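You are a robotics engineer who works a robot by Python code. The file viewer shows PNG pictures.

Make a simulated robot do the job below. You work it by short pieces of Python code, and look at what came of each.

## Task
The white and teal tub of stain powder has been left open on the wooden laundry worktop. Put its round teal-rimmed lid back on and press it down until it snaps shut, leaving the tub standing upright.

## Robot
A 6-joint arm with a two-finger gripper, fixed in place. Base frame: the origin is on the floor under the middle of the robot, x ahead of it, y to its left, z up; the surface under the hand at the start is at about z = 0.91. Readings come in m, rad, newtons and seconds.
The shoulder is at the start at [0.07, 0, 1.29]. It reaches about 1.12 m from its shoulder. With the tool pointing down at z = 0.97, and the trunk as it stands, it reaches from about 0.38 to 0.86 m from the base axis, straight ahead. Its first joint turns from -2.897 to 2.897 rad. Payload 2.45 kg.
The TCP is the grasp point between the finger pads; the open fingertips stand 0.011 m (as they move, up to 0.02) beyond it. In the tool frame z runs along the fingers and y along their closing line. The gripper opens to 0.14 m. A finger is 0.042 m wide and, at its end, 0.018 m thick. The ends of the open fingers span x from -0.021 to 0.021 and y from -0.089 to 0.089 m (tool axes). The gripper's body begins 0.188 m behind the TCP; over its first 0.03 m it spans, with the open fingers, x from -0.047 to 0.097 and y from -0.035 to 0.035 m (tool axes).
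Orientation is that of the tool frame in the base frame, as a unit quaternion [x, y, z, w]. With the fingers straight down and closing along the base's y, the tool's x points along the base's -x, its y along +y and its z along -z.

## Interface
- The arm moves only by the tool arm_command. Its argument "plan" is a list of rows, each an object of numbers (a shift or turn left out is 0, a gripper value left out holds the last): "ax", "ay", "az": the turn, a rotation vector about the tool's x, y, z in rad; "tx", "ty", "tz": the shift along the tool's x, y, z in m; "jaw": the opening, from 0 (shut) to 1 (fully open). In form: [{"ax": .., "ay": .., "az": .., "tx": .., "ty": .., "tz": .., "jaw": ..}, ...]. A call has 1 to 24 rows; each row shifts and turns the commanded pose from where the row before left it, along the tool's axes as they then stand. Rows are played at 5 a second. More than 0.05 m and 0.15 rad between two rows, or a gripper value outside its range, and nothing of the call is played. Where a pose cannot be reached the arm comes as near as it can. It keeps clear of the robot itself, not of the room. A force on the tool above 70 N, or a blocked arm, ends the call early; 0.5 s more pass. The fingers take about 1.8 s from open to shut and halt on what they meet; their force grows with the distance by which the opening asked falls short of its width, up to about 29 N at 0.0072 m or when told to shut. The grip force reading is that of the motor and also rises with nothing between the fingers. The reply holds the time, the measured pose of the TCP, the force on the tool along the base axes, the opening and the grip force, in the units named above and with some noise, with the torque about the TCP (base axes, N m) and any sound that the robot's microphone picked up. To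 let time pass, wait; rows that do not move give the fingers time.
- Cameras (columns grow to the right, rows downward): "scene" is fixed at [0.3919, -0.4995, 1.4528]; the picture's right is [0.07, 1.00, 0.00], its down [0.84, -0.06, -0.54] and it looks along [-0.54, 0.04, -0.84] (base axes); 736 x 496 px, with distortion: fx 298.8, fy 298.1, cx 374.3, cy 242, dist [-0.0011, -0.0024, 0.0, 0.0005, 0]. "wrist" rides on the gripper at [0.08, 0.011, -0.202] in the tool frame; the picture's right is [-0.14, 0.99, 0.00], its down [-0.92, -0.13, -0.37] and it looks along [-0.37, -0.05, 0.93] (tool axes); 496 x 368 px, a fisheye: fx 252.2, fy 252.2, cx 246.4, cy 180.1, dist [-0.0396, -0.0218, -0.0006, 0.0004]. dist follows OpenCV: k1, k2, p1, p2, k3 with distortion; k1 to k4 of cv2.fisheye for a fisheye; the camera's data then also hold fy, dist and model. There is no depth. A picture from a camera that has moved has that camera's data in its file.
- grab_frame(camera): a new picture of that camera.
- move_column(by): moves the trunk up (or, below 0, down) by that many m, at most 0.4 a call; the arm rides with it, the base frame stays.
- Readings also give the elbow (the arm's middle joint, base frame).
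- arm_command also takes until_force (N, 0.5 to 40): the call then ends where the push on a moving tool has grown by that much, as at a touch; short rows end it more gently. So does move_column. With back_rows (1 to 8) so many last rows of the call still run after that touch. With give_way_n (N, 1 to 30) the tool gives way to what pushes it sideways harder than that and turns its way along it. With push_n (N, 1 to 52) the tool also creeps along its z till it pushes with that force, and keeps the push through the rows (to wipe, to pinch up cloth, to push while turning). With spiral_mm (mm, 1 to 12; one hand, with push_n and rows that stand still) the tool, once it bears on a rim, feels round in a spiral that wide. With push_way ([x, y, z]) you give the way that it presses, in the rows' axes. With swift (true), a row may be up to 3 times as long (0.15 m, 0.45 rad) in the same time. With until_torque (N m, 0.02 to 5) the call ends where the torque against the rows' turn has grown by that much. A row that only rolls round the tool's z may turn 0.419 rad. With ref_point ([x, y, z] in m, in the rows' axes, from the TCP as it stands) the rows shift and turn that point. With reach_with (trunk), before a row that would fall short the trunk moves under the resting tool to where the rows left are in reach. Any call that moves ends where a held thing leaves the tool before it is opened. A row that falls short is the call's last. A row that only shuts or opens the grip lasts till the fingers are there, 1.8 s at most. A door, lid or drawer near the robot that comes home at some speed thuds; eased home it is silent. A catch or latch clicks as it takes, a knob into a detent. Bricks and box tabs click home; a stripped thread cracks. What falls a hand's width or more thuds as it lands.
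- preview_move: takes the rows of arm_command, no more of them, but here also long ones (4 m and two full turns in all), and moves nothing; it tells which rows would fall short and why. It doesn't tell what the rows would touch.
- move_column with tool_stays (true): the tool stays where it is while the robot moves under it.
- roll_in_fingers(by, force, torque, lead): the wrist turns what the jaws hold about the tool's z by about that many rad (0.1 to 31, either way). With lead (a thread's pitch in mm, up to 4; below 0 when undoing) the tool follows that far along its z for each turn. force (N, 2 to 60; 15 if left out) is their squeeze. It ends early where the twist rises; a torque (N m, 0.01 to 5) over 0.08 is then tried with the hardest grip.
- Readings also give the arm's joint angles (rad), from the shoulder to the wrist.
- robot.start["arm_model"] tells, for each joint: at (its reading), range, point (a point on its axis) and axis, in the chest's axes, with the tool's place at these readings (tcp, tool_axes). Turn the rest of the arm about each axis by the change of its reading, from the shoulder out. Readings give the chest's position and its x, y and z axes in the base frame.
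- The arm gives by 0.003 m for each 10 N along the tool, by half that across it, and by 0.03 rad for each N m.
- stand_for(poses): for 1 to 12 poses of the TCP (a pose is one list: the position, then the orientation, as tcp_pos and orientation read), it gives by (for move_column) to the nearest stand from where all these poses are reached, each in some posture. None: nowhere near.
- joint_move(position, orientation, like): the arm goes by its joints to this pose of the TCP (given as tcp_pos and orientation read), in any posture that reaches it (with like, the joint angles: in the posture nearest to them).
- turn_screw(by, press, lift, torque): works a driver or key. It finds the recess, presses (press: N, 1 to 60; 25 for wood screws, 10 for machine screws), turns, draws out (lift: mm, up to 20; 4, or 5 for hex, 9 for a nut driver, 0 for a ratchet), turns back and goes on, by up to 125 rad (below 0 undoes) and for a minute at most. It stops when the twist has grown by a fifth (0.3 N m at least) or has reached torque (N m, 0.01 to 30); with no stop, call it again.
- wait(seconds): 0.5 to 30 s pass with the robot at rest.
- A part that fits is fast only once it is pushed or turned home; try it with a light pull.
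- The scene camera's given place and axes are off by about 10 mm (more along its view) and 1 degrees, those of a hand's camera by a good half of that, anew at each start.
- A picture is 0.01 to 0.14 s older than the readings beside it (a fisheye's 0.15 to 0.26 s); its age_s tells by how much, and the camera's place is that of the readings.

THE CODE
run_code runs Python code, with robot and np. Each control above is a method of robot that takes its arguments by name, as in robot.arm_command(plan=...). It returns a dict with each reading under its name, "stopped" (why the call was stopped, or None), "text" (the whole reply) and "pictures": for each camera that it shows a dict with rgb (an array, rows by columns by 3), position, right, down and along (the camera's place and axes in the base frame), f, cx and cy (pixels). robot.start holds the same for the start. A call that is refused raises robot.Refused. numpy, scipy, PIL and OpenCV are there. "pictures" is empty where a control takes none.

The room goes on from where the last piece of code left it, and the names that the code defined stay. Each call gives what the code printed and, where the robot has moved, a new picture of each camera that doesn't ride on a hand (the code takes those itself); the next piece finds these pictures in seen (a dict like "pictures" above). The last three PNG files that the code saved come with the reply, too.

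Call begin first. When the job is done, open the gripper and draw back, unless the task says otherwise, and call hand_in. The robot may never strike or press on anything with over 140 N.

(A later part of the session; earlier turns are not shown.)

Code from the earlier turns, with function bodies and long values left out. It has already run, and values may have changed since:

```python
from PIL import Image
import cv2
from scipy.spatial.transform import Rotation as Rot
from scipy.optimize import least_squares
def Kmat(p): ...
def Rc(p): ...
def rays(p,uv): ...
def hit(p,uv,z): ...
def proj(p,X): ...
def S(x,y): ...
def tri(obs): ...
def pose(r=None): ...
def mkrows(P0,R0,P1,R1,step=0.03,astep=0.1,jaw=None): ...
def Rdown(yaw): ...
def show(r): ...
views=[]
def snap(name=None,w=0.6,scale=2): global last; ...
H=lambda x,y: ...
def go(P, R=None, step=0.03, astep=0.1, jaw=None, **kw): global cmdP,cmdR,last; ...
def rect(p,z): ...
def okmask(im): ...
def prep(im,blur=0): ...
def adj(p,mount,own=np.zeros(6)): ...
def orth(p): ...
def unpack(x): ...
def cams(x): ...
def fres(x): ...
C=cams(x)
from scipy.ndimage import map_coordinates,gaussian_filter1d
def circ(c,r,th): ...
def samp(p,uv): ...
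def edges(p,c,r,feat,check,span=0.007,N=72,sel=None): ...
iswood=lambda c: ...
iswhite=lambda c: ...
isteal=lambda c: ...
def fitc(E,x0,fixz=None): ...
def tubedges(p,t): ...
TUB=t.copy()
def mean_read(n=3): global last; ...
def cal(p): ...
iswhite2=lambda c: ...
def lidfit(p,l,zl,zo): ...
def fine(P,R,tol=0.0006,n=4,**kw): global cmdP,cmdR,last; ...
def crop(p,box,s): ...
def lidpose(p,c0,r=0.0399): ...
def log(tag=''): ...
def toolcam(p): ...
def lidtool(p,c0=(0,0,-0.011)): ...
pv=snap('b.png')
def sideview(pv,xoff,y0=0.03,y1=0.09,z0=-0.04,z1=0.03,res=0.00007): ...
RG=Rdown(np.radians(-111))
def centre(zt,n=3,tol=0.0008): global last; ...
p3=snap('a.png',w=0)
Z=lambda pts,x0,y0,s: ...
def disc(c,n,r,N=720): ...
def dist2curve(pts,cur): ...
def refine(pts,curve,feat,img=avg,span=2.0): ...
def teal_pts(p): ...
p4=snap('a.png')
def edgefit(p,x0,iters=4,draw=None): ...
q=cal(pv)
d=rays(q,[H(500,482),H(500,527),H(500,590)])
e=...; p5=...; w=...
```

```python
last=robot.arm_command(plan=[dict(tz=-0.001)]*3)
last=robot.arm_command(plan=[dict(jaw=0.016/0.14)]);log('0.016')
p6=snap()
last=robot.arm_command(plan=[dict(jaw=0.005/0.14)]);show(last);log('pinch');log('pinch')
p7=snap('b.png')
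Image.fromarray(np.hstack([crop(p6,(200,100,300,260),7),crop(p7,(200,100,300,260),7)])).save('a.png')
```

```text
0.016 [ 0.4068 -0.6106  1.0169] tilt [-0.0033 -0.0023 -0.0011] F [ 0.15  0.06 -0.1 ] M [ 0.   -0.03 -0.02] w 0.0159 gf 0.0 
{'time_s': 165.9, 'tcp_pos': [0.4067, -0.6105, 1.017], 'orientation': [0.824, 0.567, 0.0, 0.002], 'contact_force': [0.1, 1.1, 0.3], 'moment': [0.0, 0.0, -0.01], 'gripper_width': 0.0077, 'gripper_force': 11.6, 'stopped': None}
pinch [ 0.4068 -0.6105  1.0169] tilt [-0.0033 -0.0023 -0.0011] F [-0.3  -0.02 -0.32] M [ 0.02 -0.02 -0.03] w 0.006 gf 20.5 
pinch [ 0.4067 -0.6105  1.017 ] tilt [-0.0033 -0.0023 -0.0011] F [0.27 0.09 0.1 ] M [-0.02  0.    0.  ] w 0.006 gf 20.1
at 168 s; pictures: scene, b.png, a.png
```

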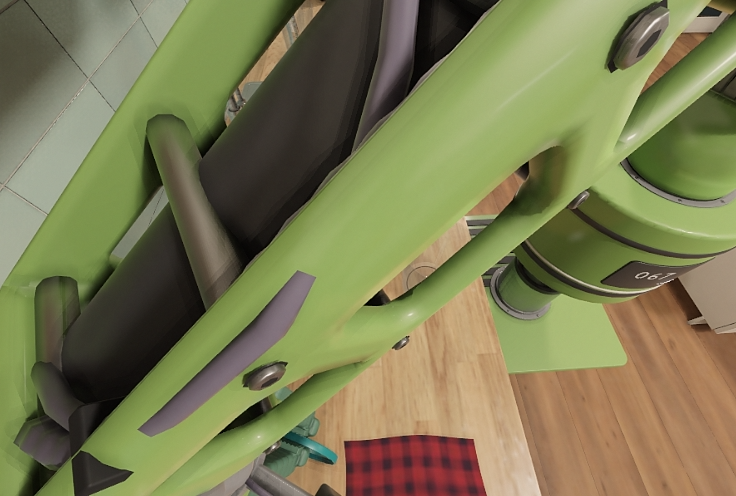

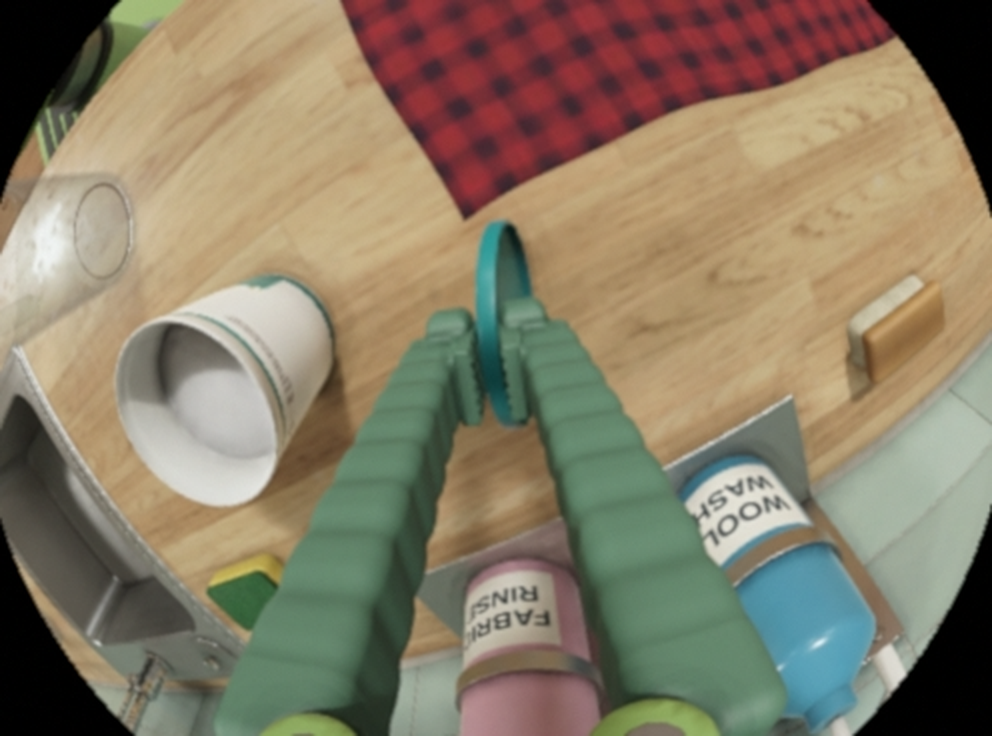

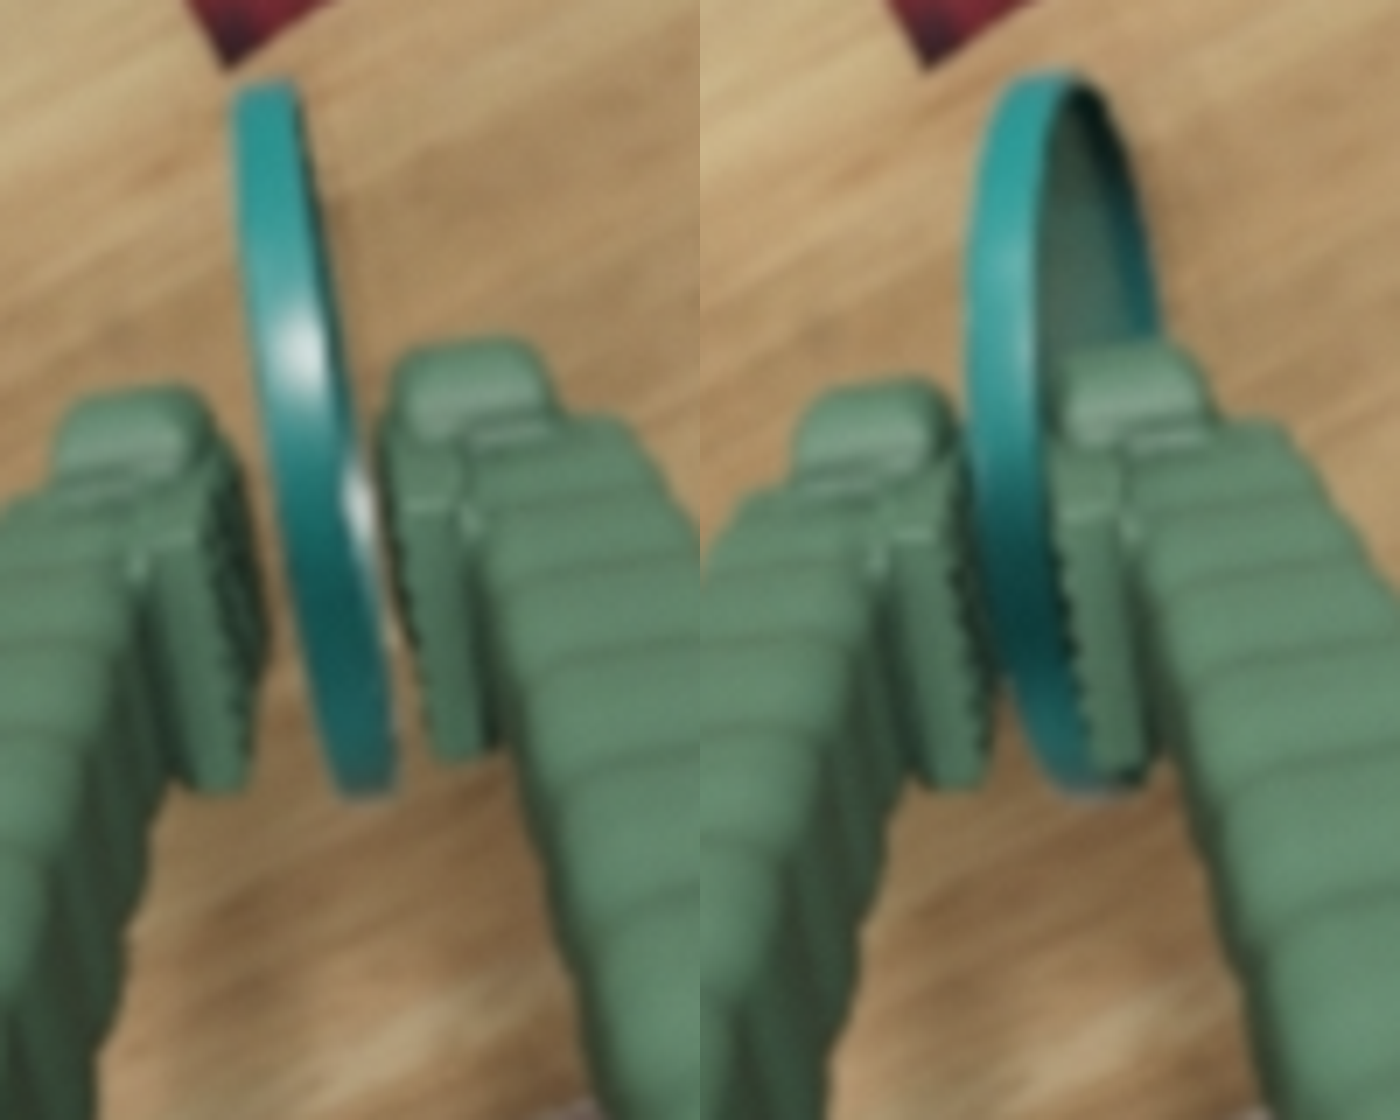

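```python
last=robot.arm_command(plan=[dict(tz=-0.002)]*4);log('lift')
p8=snap();last=robot.wait(seconds=3);p9=snap('b.png');log()
Image.fromarray(np.hstack([crop(p_,(215,100,285,225),7) for p_ in (p7,p8,p9)])).save('a.png')
def Rside(yaw,pitch):
    # yaw: of the downward tool; pitch: from straight down toward -tool y
    return Rdown(yaw)*Rot.from_rotvec([pitch,0,0])
TC=np.array([0.2648,-0.5565])
for yw in (-10,-20,-35,-50):
    R=Rside(np.radians(yw),np.pi/2);h=R.as_matrix()[:,2]
    Pt=np.r_[TC-0.0745*h[:2],1.05]
    rows=mkrows(*pose(),[0.42,-0.45,1.03],RG,0.1,0.4)+mkrows(np.array([0.42,-0.45,1.03]),RG,[0.40,-0.45,1.14],Rdown(np.radians(yw)),0.1,0.4)+mkrows(np.array([0.40,-0.45,1.14]),Rdown(np.radians(yw)),Pt+[0,0,0.07],R,0.1,0.2)+mkrows(Pt+[0,0,0.07],R,Pt,R,0.1)
    print(yw,R.as_matrix().T.round(2).tolist(),Pt,robot.preview_move(plan=rows)['text'])
```

```text
lift [ 0.406  -0.6102  1.0238] tilt [-0.0022 -0.0039  0.0005] F [ 0.31  0.22 -0.14] M [-0.03 -0.02 -0.03] w 0.006 gf 20.3 
 [ 0.406  -0.6102  1.0237] tilt [-0.0022 -0.0039  0.0005] F [ 0.15  0.32 -0.14] M [ 0.   -0.03  0.  ] w 0.006 gf 20.3 
-10 [[-0.98, 0.17, 0.0], [0.0, 0.0, -1.0], [-0.17, -0.98, -0.0]] [ 0.2777 -0.4831  1.05  ] every row is in reach
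-20 [[-0.94, 0.34, 0.0], [0.0, 0.0, -1.0], [-0.34, -0.94, -0.0]] [ 0.2903 -0.4865  1.05  ] every row is in reach
-35 [[-0.82, 0.57, 0.0], [0.0, 0.0, -1.0], [-0.57, -0.82, -0.0]] [ 0.3075 -0.4955  1.05  ] every row is in reach
-50 [[-0.64, 0.77, 0.0], [0.0, 0.0, -1.0], [-0.77, -0.64, -0.0]] [ 0.3219 -0.5086  1.05  ] every row is in reach
at 174 s; pictures: scene, b.png, a.png
```

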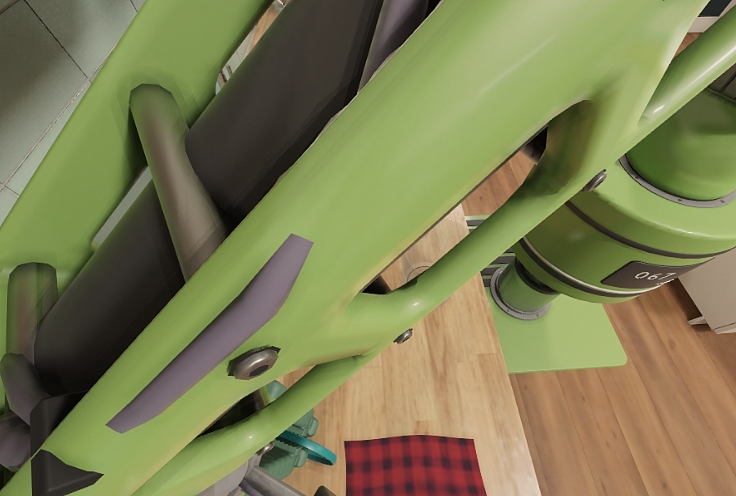

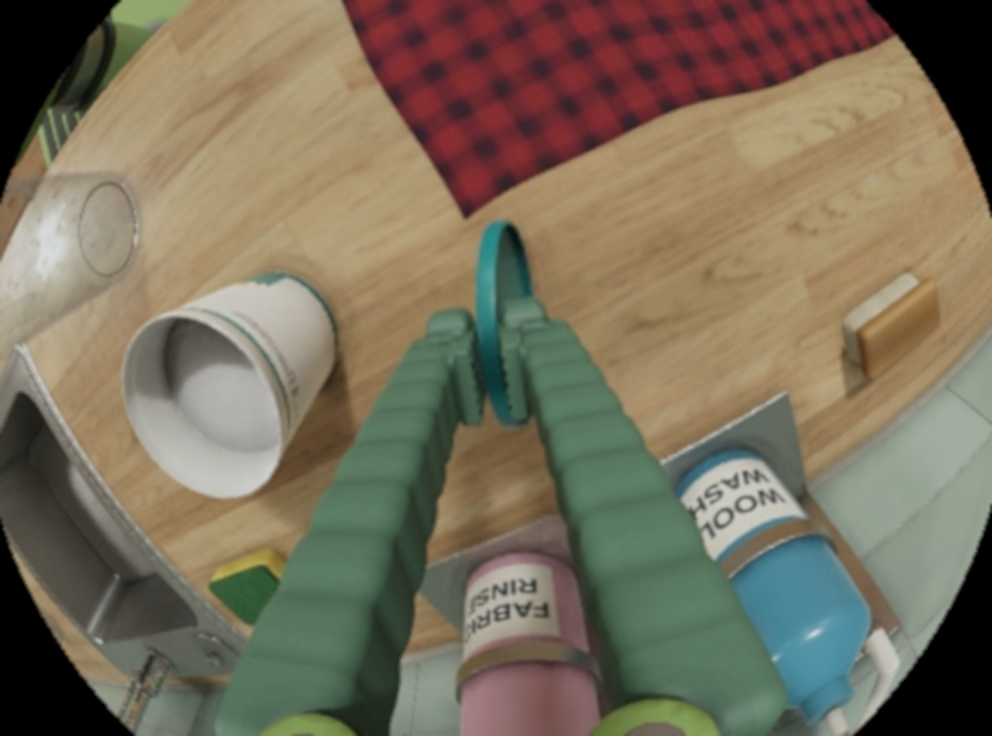

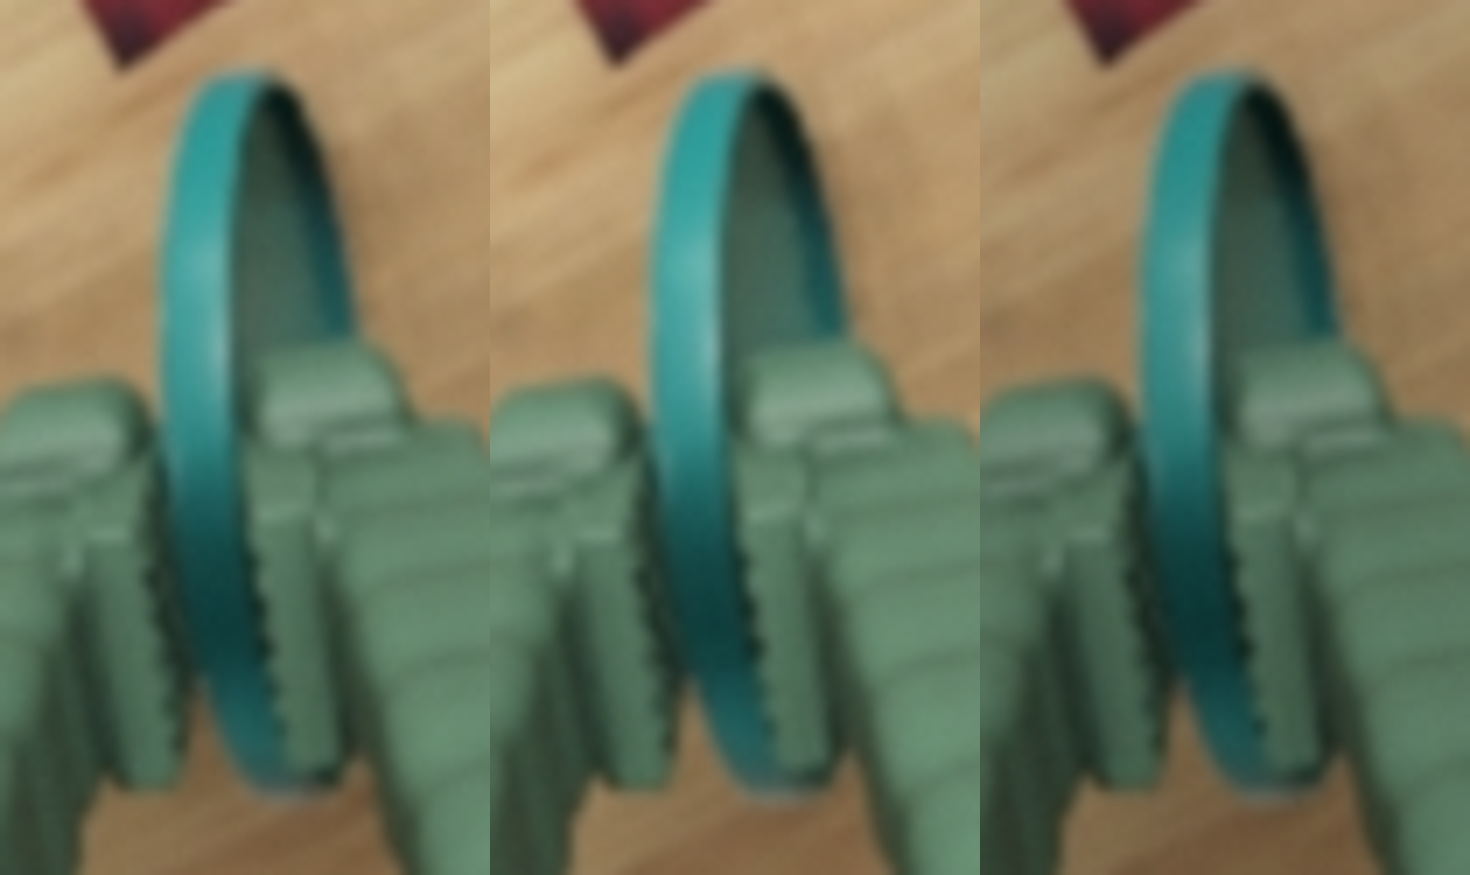

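```python
YW=np.radians(-30)
go([0.42,-0.46,1.03],RG,step=0.015);show(last)
go([0.42,-0.44,1.08],Rdown(YW),step=0.015,astep=0.08);show(last)
pa=snap()
RS_=Rside(YW,np.pi/2);hdir=RS_.as_matrix()[:,2]
go([0.40,-0.43,1.09],Rside(YW,np.pi/4),astep=0.07);show(last)
pb=snap()
go([0.39,-0.42,1.09],RS_,astep=0.07);print(last['text'])
pc=snap('b.png')
Image.fromarray(np.hstack([crop(p_,(215,100,285,225),7) for p_ in (pa,pb,pc)])).save('a.png')
```

```text
{'time_s': 176.5, 'tcp_pos': [0.4182, -0.4607, 1.0326], 'orientation': [0.824, 0.566, -0.001, -0.003], 'contact_force': [1.0, -1.1, 0.8], 'moment': [0.0, 0.02, -0.02], 'gripper_width': 0.006, 'gripper_force': 20.7, 'stopped': None}
{'time_s': 180.5, 'tcp_pos': [0.423, -0.4397, 1.0784], 'orientation': [0.261, 0.965, -0.001, 0.0], 'contact_force': [-0.1, 0.2, 0.0], 'moment': [-0.04, 0.01, -0.02], 'gripper_width': 0.006, 'gripper_force': 20.4, 'stopped': None}
{'time_s': 184.0, 'tcp_pos': [0.399, -0.4303, 1.0903], 'orientation': [0.237, 0.891, -0.373, -0.099], 'contact_force': [-0.7, -1.0, 0.0], 'moment': [0.0, -0.02, -0.02], 'gripper_width': 0.006, 'gripper_force': 20.2, 'stopped': None}
time_s: 187.4
tcp_pos: [0.3897, -0.4195, 1.0893]
orientation: [-0.18, -0.682, 0.685, 0.182]
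contact_force: [1.2, 0.2, 0.2]
moment: [0.0, 0.01, 0.0]
gripper_width: 0.006
gripper_force: 20.7
joint angles: [0.286, 1.063, 0.0, 1.876, -1.344, 1.618, 1.375]
elbow: [0.4405, -0.1089, 1.4555]
joints allow a turn about the tool's z of: [1.571, -4.363]
trunk travel left (down, up): [-0.1, 0.13]
chest position: [0.0396, 0.0011, 1.2894]
chest axes: [[1.0, 0.0, -0.0001], [0.0, 1.0, 0.0], [0.0001, 0.0, 1.0]]
at 188 s; pictures: scene, b.png, a.png
```

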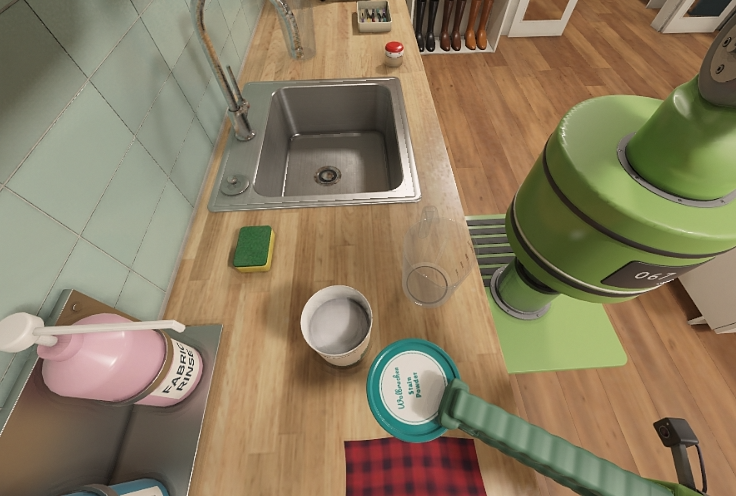

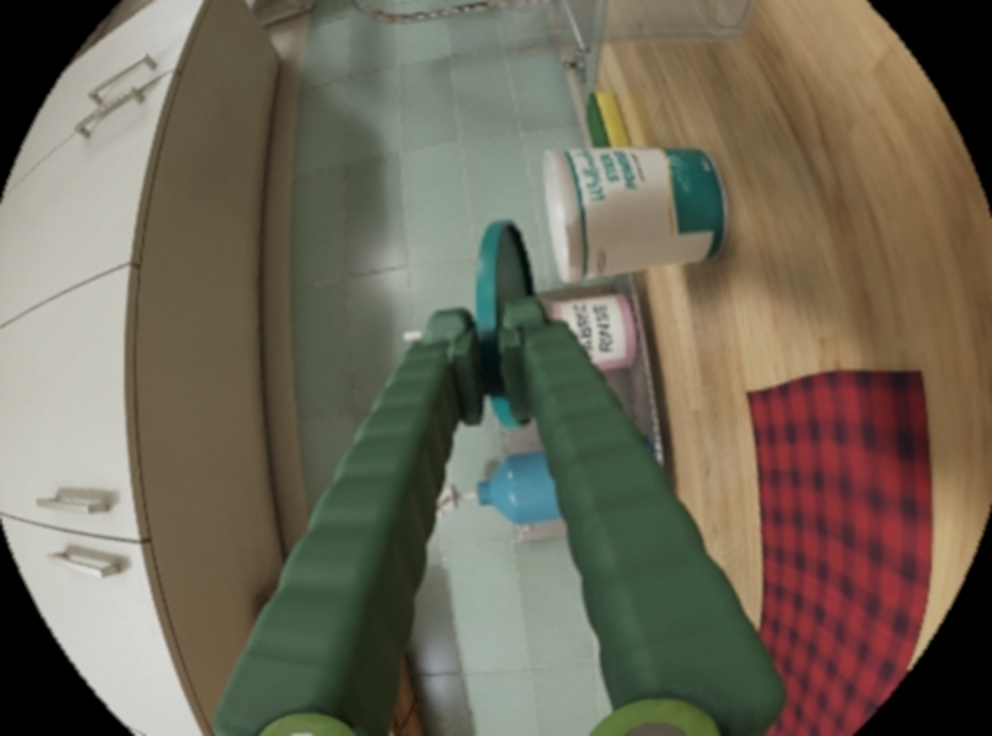

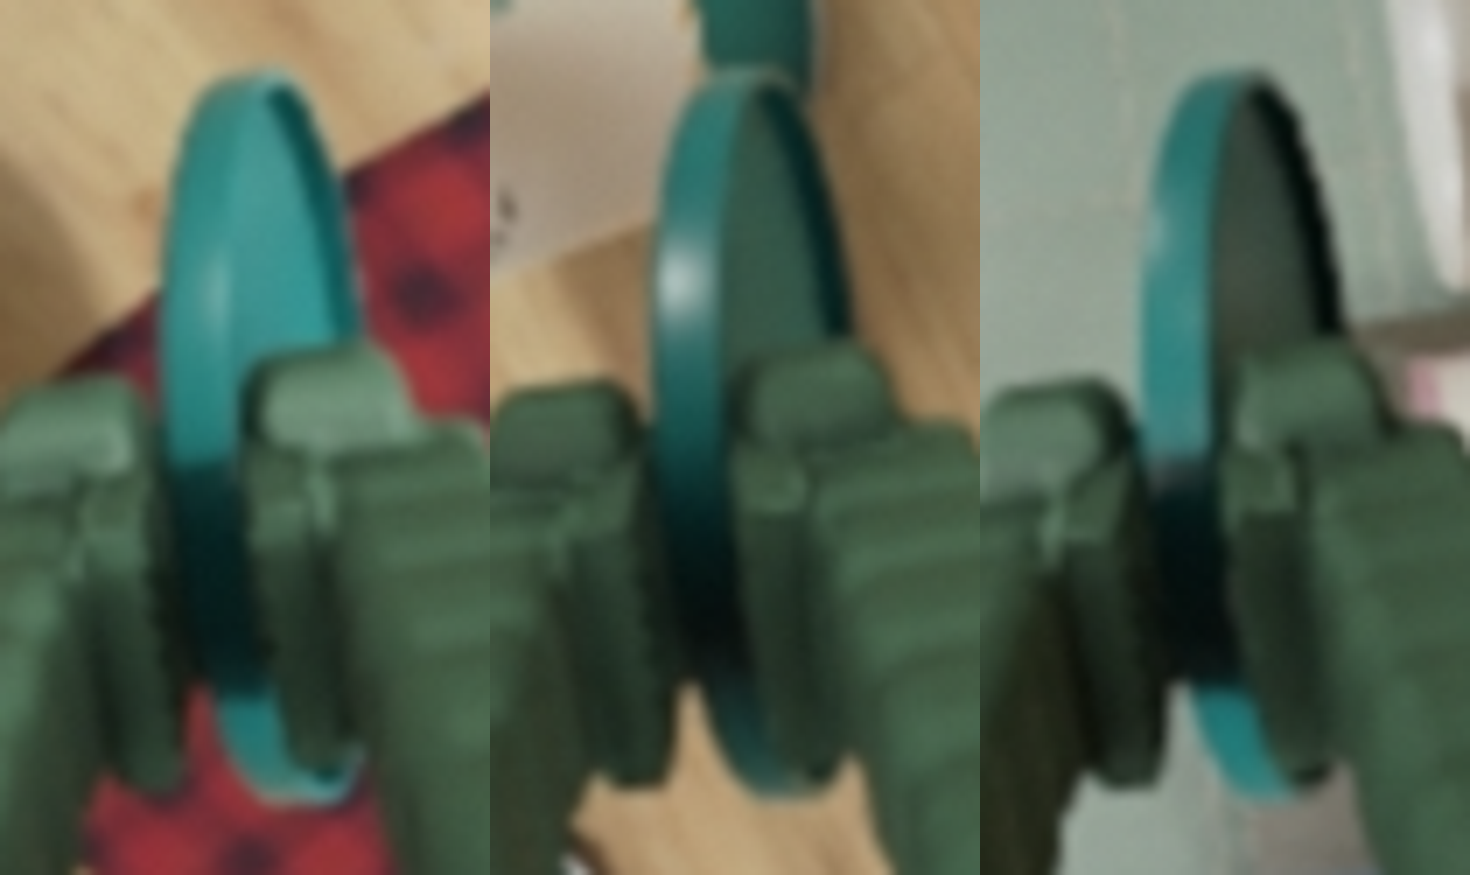

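```python
def scam(p):
    q=dict(C[12]);q['rgb']=p['scene']['rgb'];return q
def circ3(c,n,r,th):
    n=np.array(n,float);n/=np.linalg.norm(n);u=np.cross([0,1,0],n);u/=np.linalg.norm(u);v=np.cross(n,u)
    return np.array(c)+r*(np.cos(th)[:,None]*u+np.sin(th)[:,None]*v)
def labelfit(p,x0,r=0.0396,fixr=True,it=4):
    x=np.array(x0,float);th=np.linspace(0,2*np.pi,120,endpoint=False)
    for k in range(it):
        sp=0.009 if k<2 else 0.004;rs=np.linspace(-sp,sp,57);n=[x[3],x[4],1]
        uv=proj(p,np.concatenate([circ3(x[:3],n,r+d,th) for d in rs]));col=samp(p,uv).reshape(57,120,3);uv=uv.reshape(57,120,2);e=[]
        for j in range(120):
            g=gaussian_filter1d(-col[:,j,0],2,order=1,mode='nearest');m=g.argmax()
            if m<4 or m>52: continue
            ci=col[max(m-20,0):m,j];ci=ci[ci[:,0].argmax()];co=col[min(m+int(0.003/sp*28),56),j]
            if not(ci.min()>90 and abs(ci[0]-ci[2])<45 and isteal(co)): continue
            o=0.5*(g[m-1]-g[m+1])/(g[m-1]-2*g[m]+g[m+1]);e.append(uv[m,j]+o*(uv[m+1,j]-uv[m-1,j])/2)
        d=rays(p,e)
        def f(x):
            n=np.array([x[3],x[4],1]);n/=np.linalg.norm(n)
            t=((x[:3]-p['position'])@n)/(d@n);Q=p['position']+d*t[:,None]
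            return (np.linalg.norm(Q-x[:3],axis=1)-r)*1000
        s=least_squares(f,x,x_scale=[.001]*3+[.01]*2,loss='soft_l1',f_scale=0.2);x=s.x
    return x,round(np.median(abs(s.fun)),3),len(e)
print('ref flat',labelfit(scam(views[2]),[0.4305,-0.6355,0.9145,0,0]))
P_,R_=pose();c0=P_+hdir*0.0525+[0,0,-0.008]
r=labelfit(scam(pc),np.r_[c0,0.2*hdir[:2]]);print(r);x=r[0]
print('in tool',R_.inv().apply(x[:3]-P_),R_.inv().apply(np.array([x[3],x[4],1])))
# wrist check of tub rim height
q=cal(pc);im=np.array(crop(pc,(230,50,390,220),7));th=np.linspace(0,6.283,80)
for u in proj(q,circ(TUB[:3],TUB[3],th)): cv2.circle(im,tuple(np.round((u+.5-[230,50])*7).astype(int)),2,(255,0,0),-1)
n=np.array([x[3],x[4],1]);n/=np.linalg.norm(n)
for off in (0.002,-0.0065):
    for u in proj(q,circ3(x[:3]+n*off,n,0.0545,th)): cv2.circle(im,tuple(np.round((u+.5-[230,50])*7).astype(int)),2,(255,255,0),-1)
Image.fromarray(im).save('a.png')
crop(scam(pc),(285,270,505,460),6).save('b.png')
```

```text
ref flat (array([ 0.4307, -0.6363,  0.9118,  0.0076,  0.0154]), np.float64(0.054), 120)
(array([ 0.3642, -0.4632,  1.0765, -0.1166, -0.1873]), np.float64(0.06), 98)
in tool [0.0002 0.0133 0.0503] [ 0.0093 -0.9996  0.2222]
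at 188 s; pictures: a.png, b.png
```

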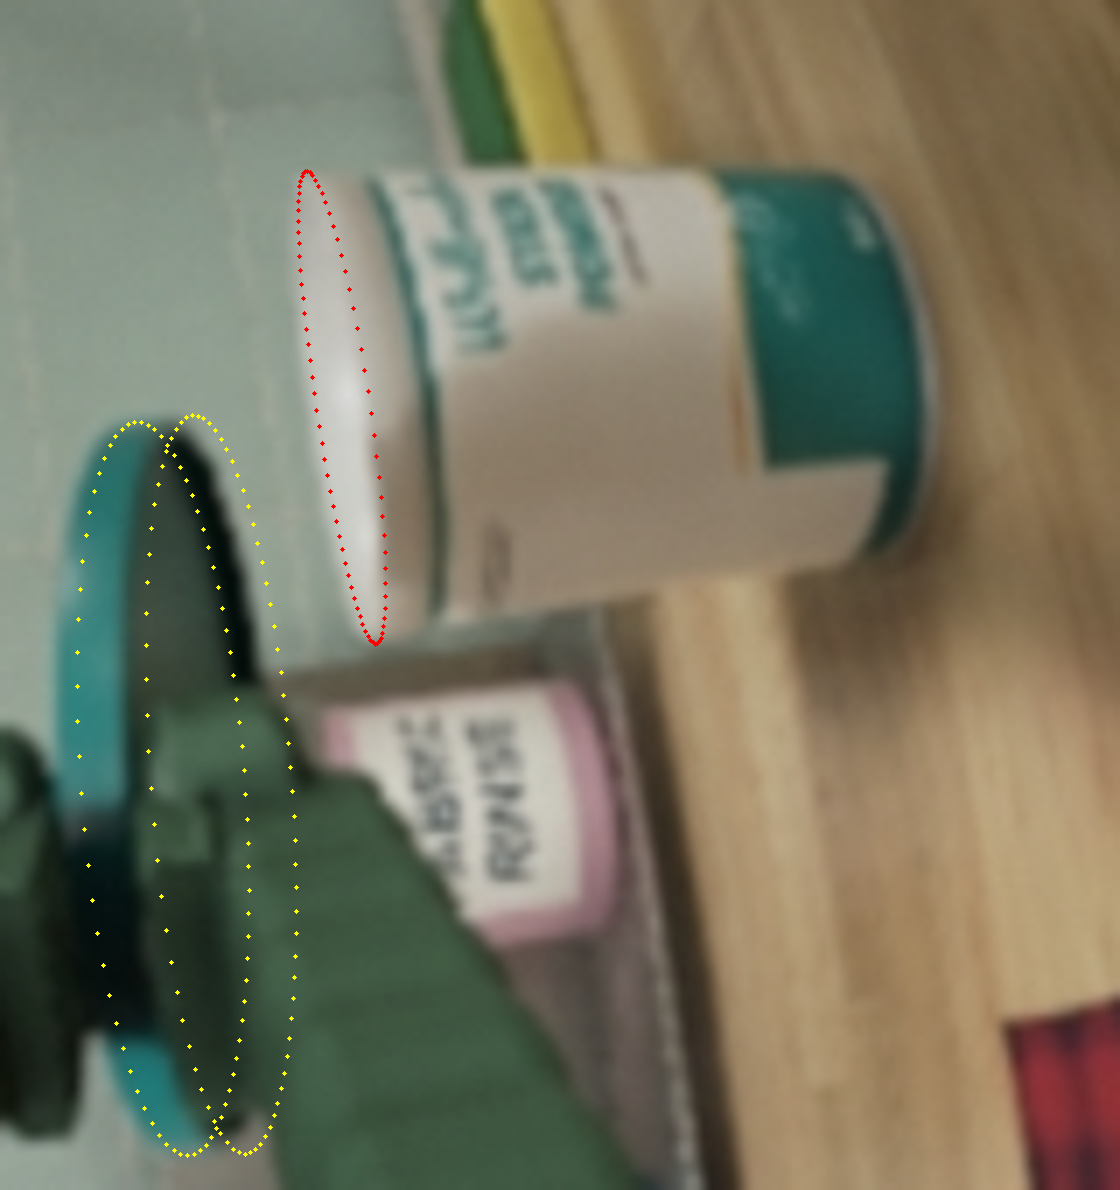

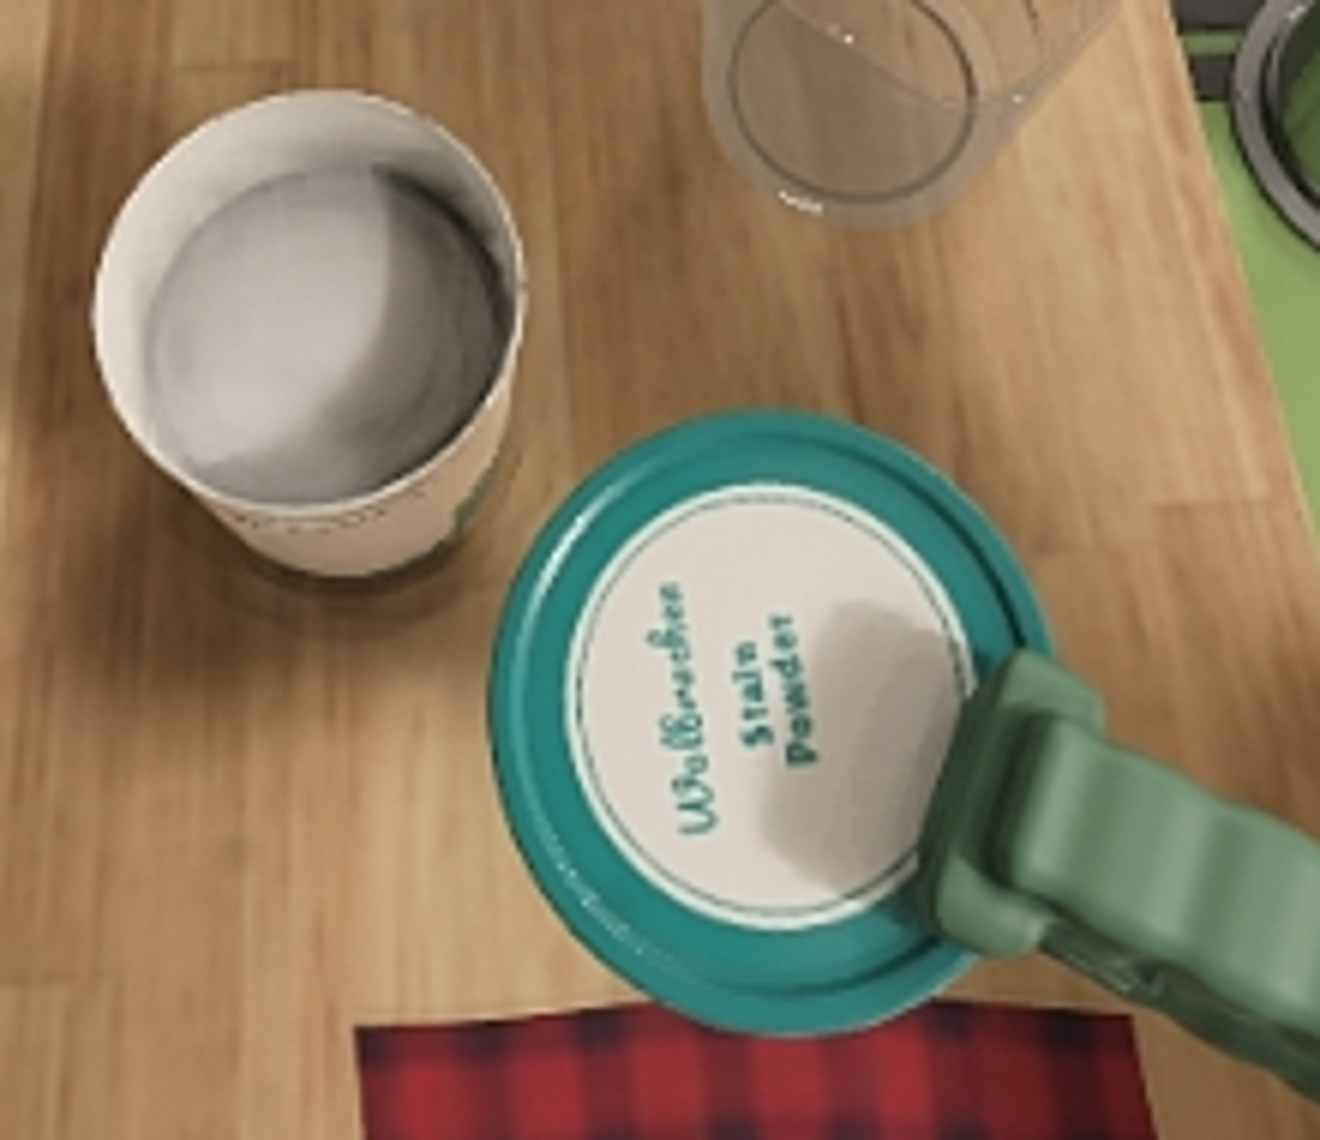

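```python
RP=Rside(YW,np.pi/2+0.087)
hh=np.array([hdir[0],hdir[1],0]);hh/=np.linalg.norm(hh);ss_=np.array([-hh[1],hh[0],0])
T3=np.array([0.2648,-0.5565,1.0334])
def tgt(D,z,lat=0): 
    P=T3-D*hh+lat*ss_;P[2]=z;return P
go(tgt(0.078,1.08),RP,step=0.012,astep=0.03);show(last)
go(tgt(0.078,1.062),RP,step=0.004);
LT=np.array([0,0.0098,0.0505])
def lidworld(p,x0=None,dz=0.003):
    R=Rot.from_quat(p['q'])
    if x0 is None: 
        n=R.apply([0,-1,0.22]);x0=np.r_[p['tcp']+R.apply(LT),n[:2]/n[2]]
    x,e,n=labelfit(scam(p),x0)
    cpos=C[12]['position'];c=cpos+(x[:3]-cpos)*(x[2]+dz-cpos[2])/(x[2]-cpos[2])
    rel=c-T3
    print('label rel tub: along %.4f lat %.4f up %.4f | tilt along %.3f lat %.3f | err %s n %d'%(rel@hh,rel@ss_,rel[2],x[3:]@hh[:2],x[3:]@ss_[:2],e,n),'| tcp along %.4f lat %.4f z %.4f'%((p['tcp']-T3)@hh,(p['tcp']-T3)@ss_,p['tcp'][2]))
    return np.r_[c,x[3:]]
def pics(p):
    crop(scam(p),(280,255,440,395),7).save('b.png')
    Image.fromarray(np.rot90(np.array(crop(p,(190,80,380,250),6)),-1)).save('a.png')
pd_=snap();xl=lidworld(pd_);pics(pd_)
```

```text
{'time_s': 190.3, 'tcp_pos': [0.3031, -0.4887, 1.0807], 'orientation': [-0.176, -0.655, 0.709, 0.192], 'contact_force': [-0.8, -0.5, 0.4], 'moment': [0.04, 0.0, 0.03], 'gripper_width': 0.006, 'gripper_force': 20.0, 'stopped': None}
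label rel tub: along -0.0269 lat 0.0000 up 0.0223 | tilt along 0.136 lat -0.005 | err 0.053 n 97 | tcp along -0.0778 lat 0.0004 z 1.0627
at 192 s; pictures: scene, b.png, a.png
```

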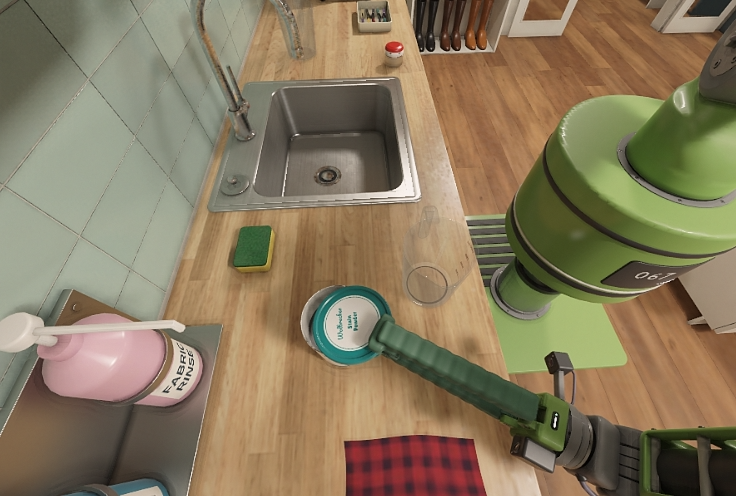

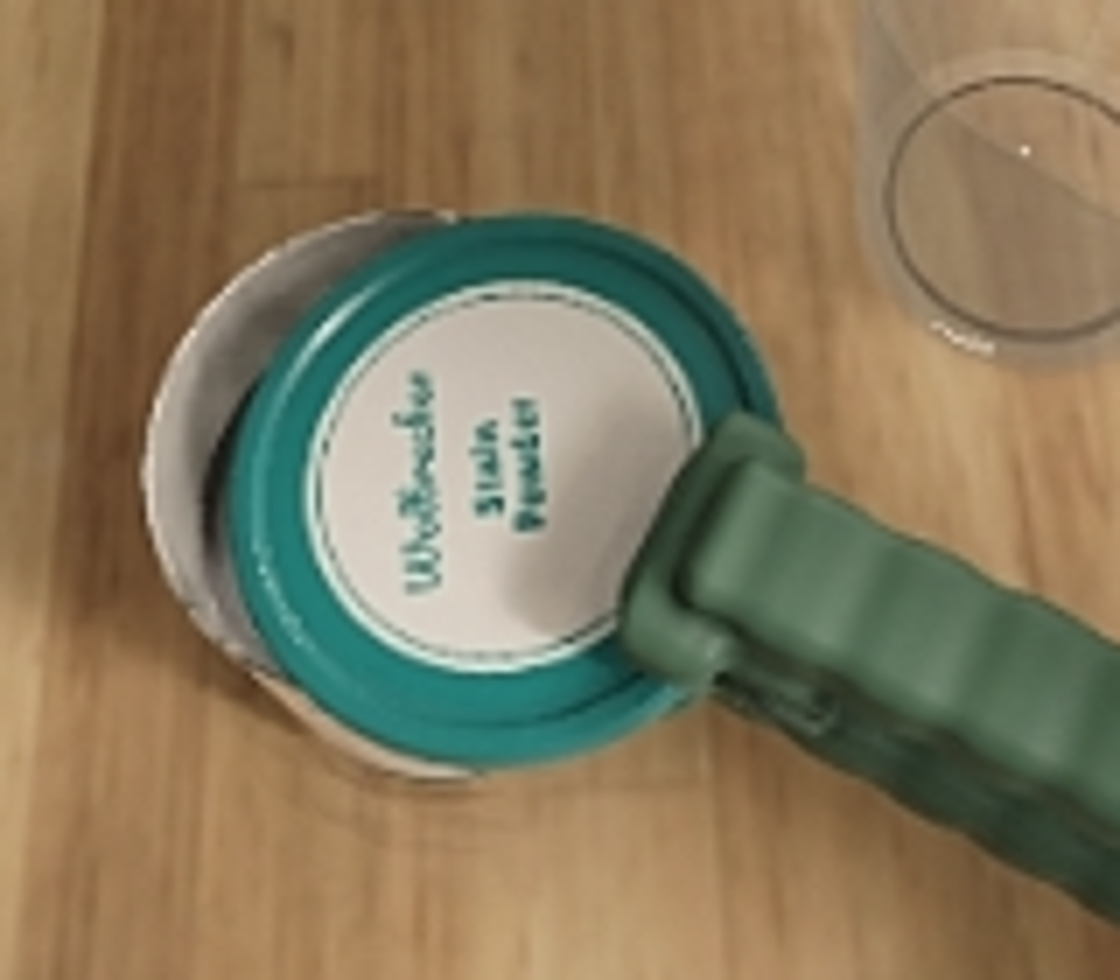

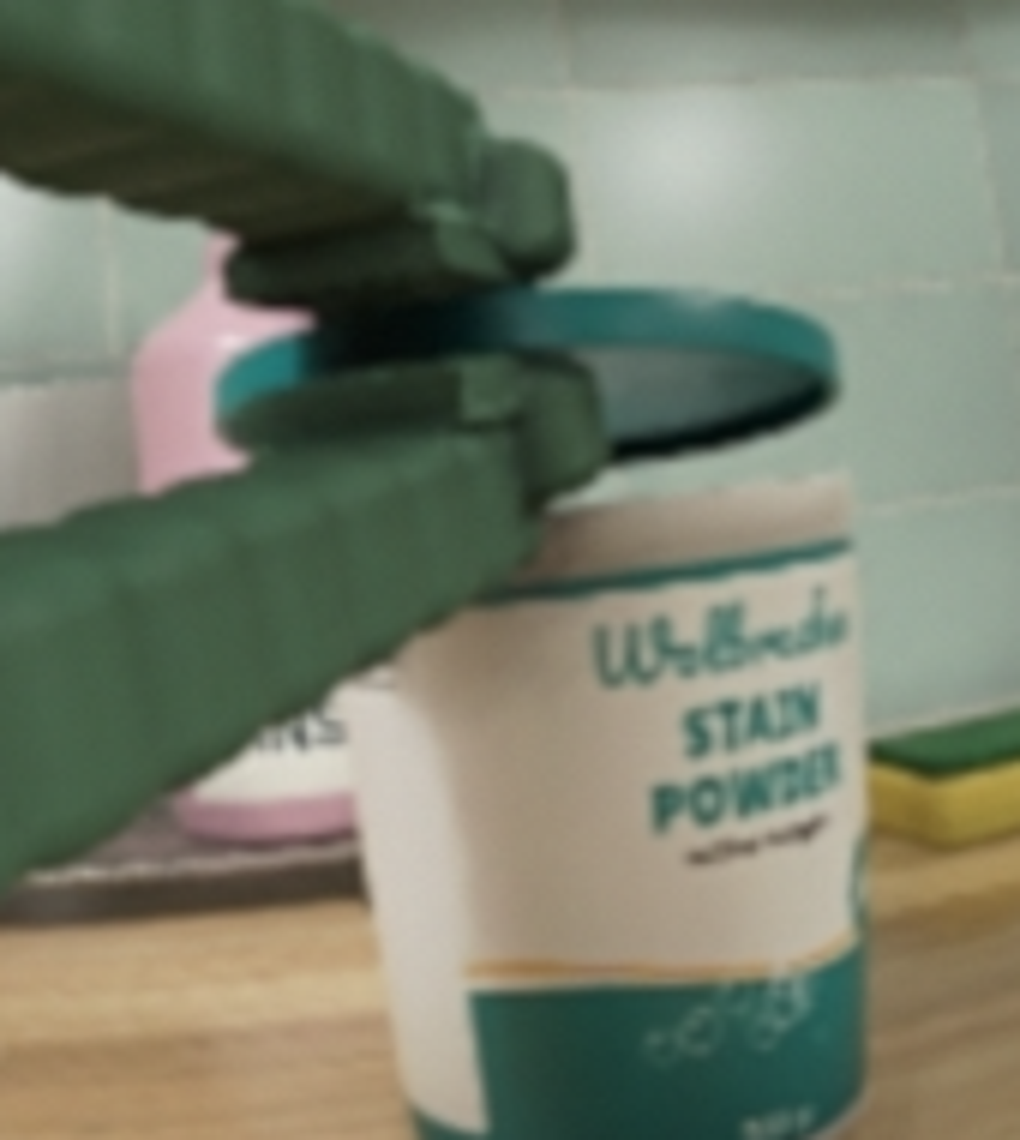

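```python
def wmove(d,n=1,**kw):
    global last
    t=pose()[1].inv().apply(np.array(d,float))/n
    last=robot.arm_command(plan=[dict(tx=t[0],ty=t[1],tz=t[2])]*n,**kw)
    if last['stopped']: print('STOPPED',last['stopped'])
    return last
wmove(0.002*hh+[0,0,-0.010],6)
P_,R_,F0,M0=mean_read(2);print(F0,M0)
pd_=snap(w=0);xl=lidworld(pd_)
for i in range(8):
    wmove([0,0,-0.001]);P_,R_,F_,M_=mean_read(2);print(P_,F_,M_)
    pd_=snap(w=0);xl=lidworld(pd_)
    if F_[2]-F0[2]>0.5 or xl[2]-T3[2]<0.0075 or xl[3:]@hh[:2]<0.12: break
pics(pd_)
```

```text
[ 0.1   -0.255 -0.04 ] [ 0.015 -0.015  0.015]
label rel tub: along -0.0249 lat -0.0005 up 0.0113 | tilt along 0.137 lat -0.004 | err 0.084 n 97 | tcp along -0.0761 lat 0.0008 z 1.0516
[ 0.3034 -0.4899  1.0505] [ 0.295 -0.34   1.69 ] [-0.11   0.135  0.03 ]
label rel tub: along -0.0249 lat -0.0004 up 0.0107 | tilt along 0.131 lat -0.002 | err 0.073 n 97 | tcp along -0.0770 lat 0.0001 z 1.0505
at 196 s; pictures: scene, b.png, a.png
```

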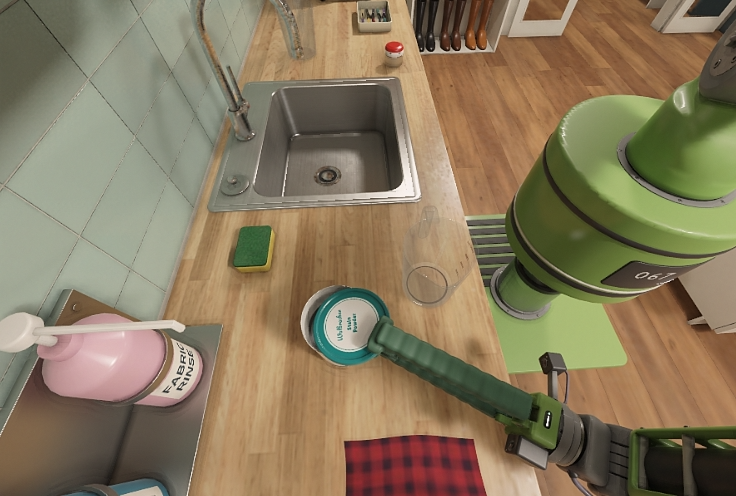

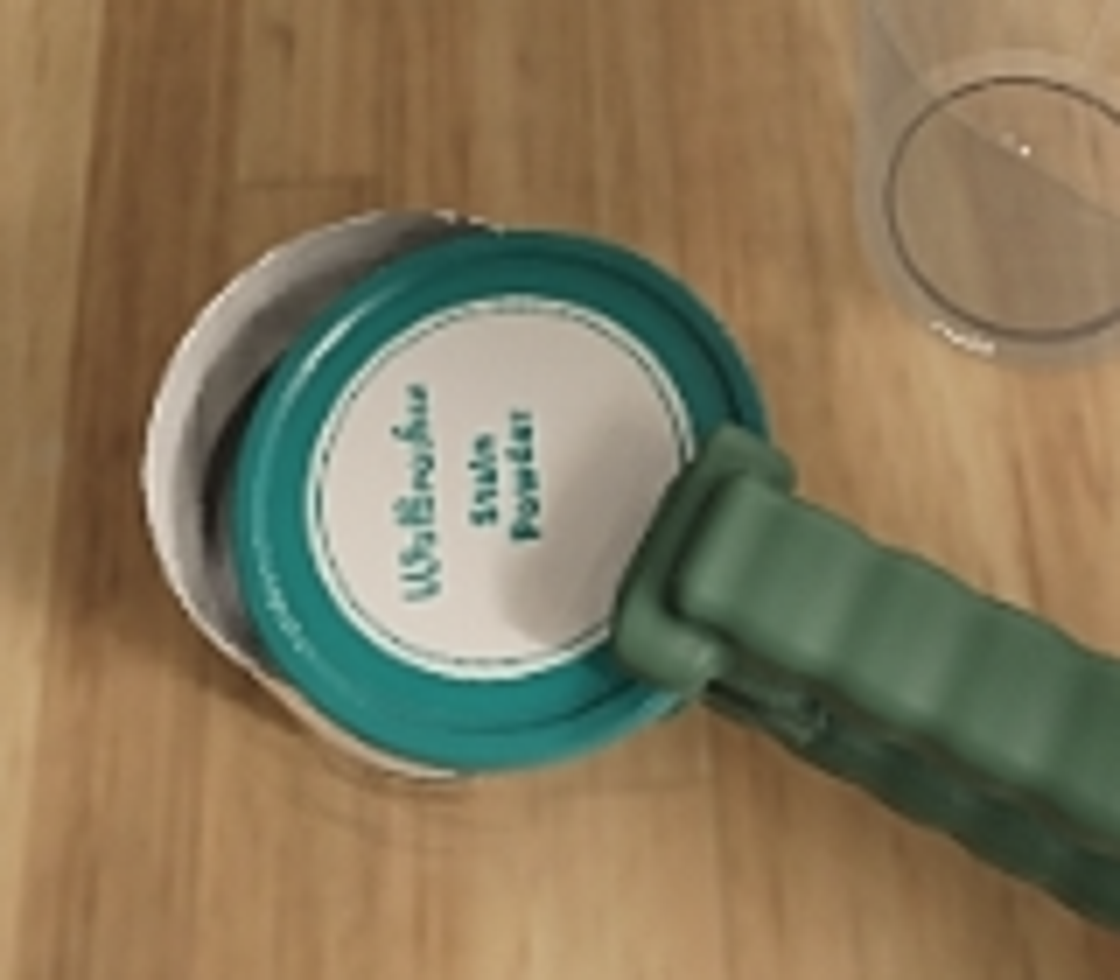

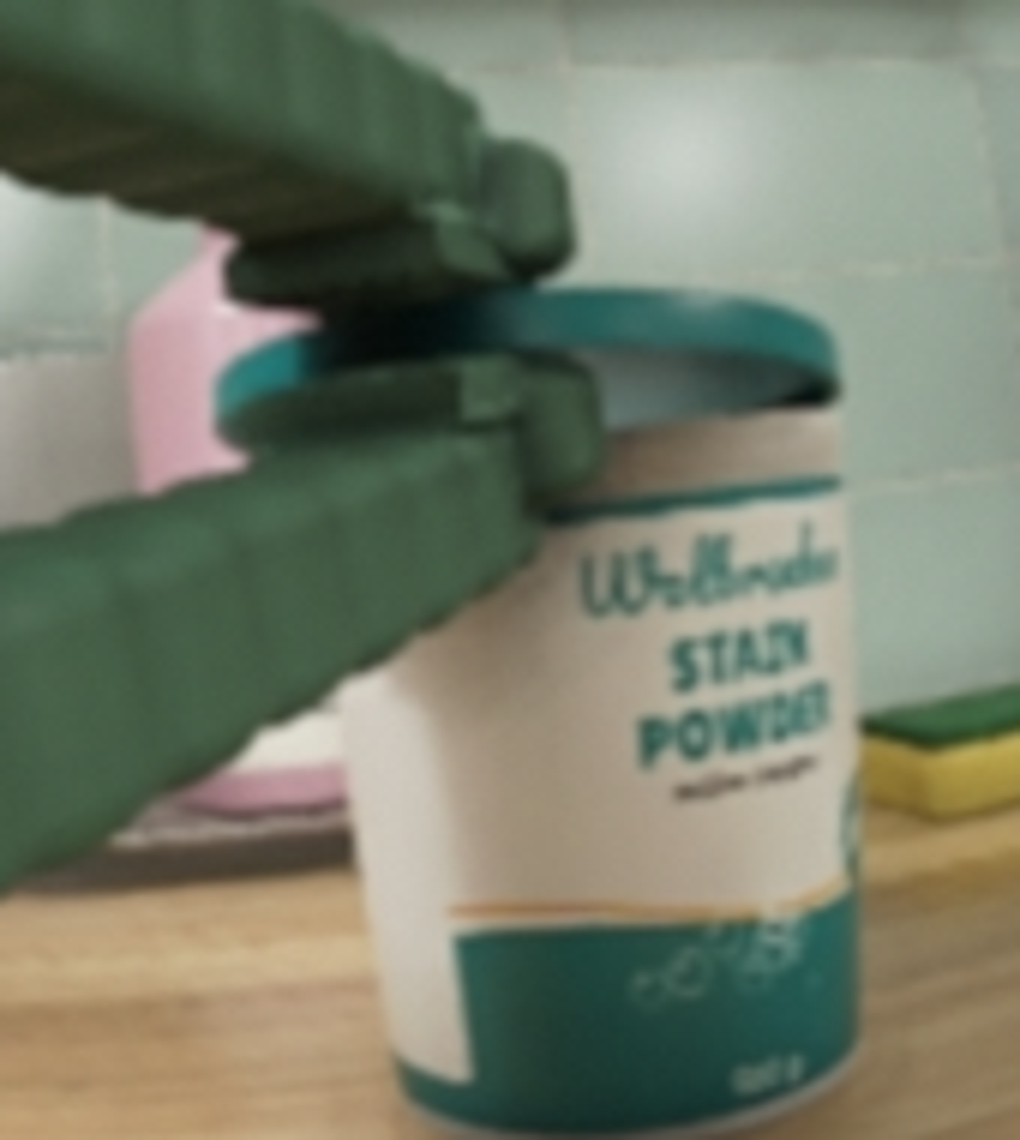

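```python
for w in (0.011,0.016,0.022):
    last=robot.arm_command(plan=[dict(jaw=w/0.14)]);P_,R_,F_,M_=mean_read(1);print(w,F_,last['gripper_width'],last['gripper_force'])
pd_=snap(w=0);xl=lidworld(pd_,xl);pics(pd_)
```

```text
0.011 [ 0.1   0.01 -0.21] 0.0107 0.0
0.016 [0.07 0.24 0.  ] 0.0162 0.0
0.022 [ 0.19 -0.23  0.16] 0.022 0.0
label rel tub: along -0.0260 lat -0.0003 up 0.0078 | tilt along 0.017 lat 0.002 | err 0.057 n 96 | tcp along -0.0769 lat -0.0013 z 1.0501
at 200 s; pictures: scene, b.png, a.png
```

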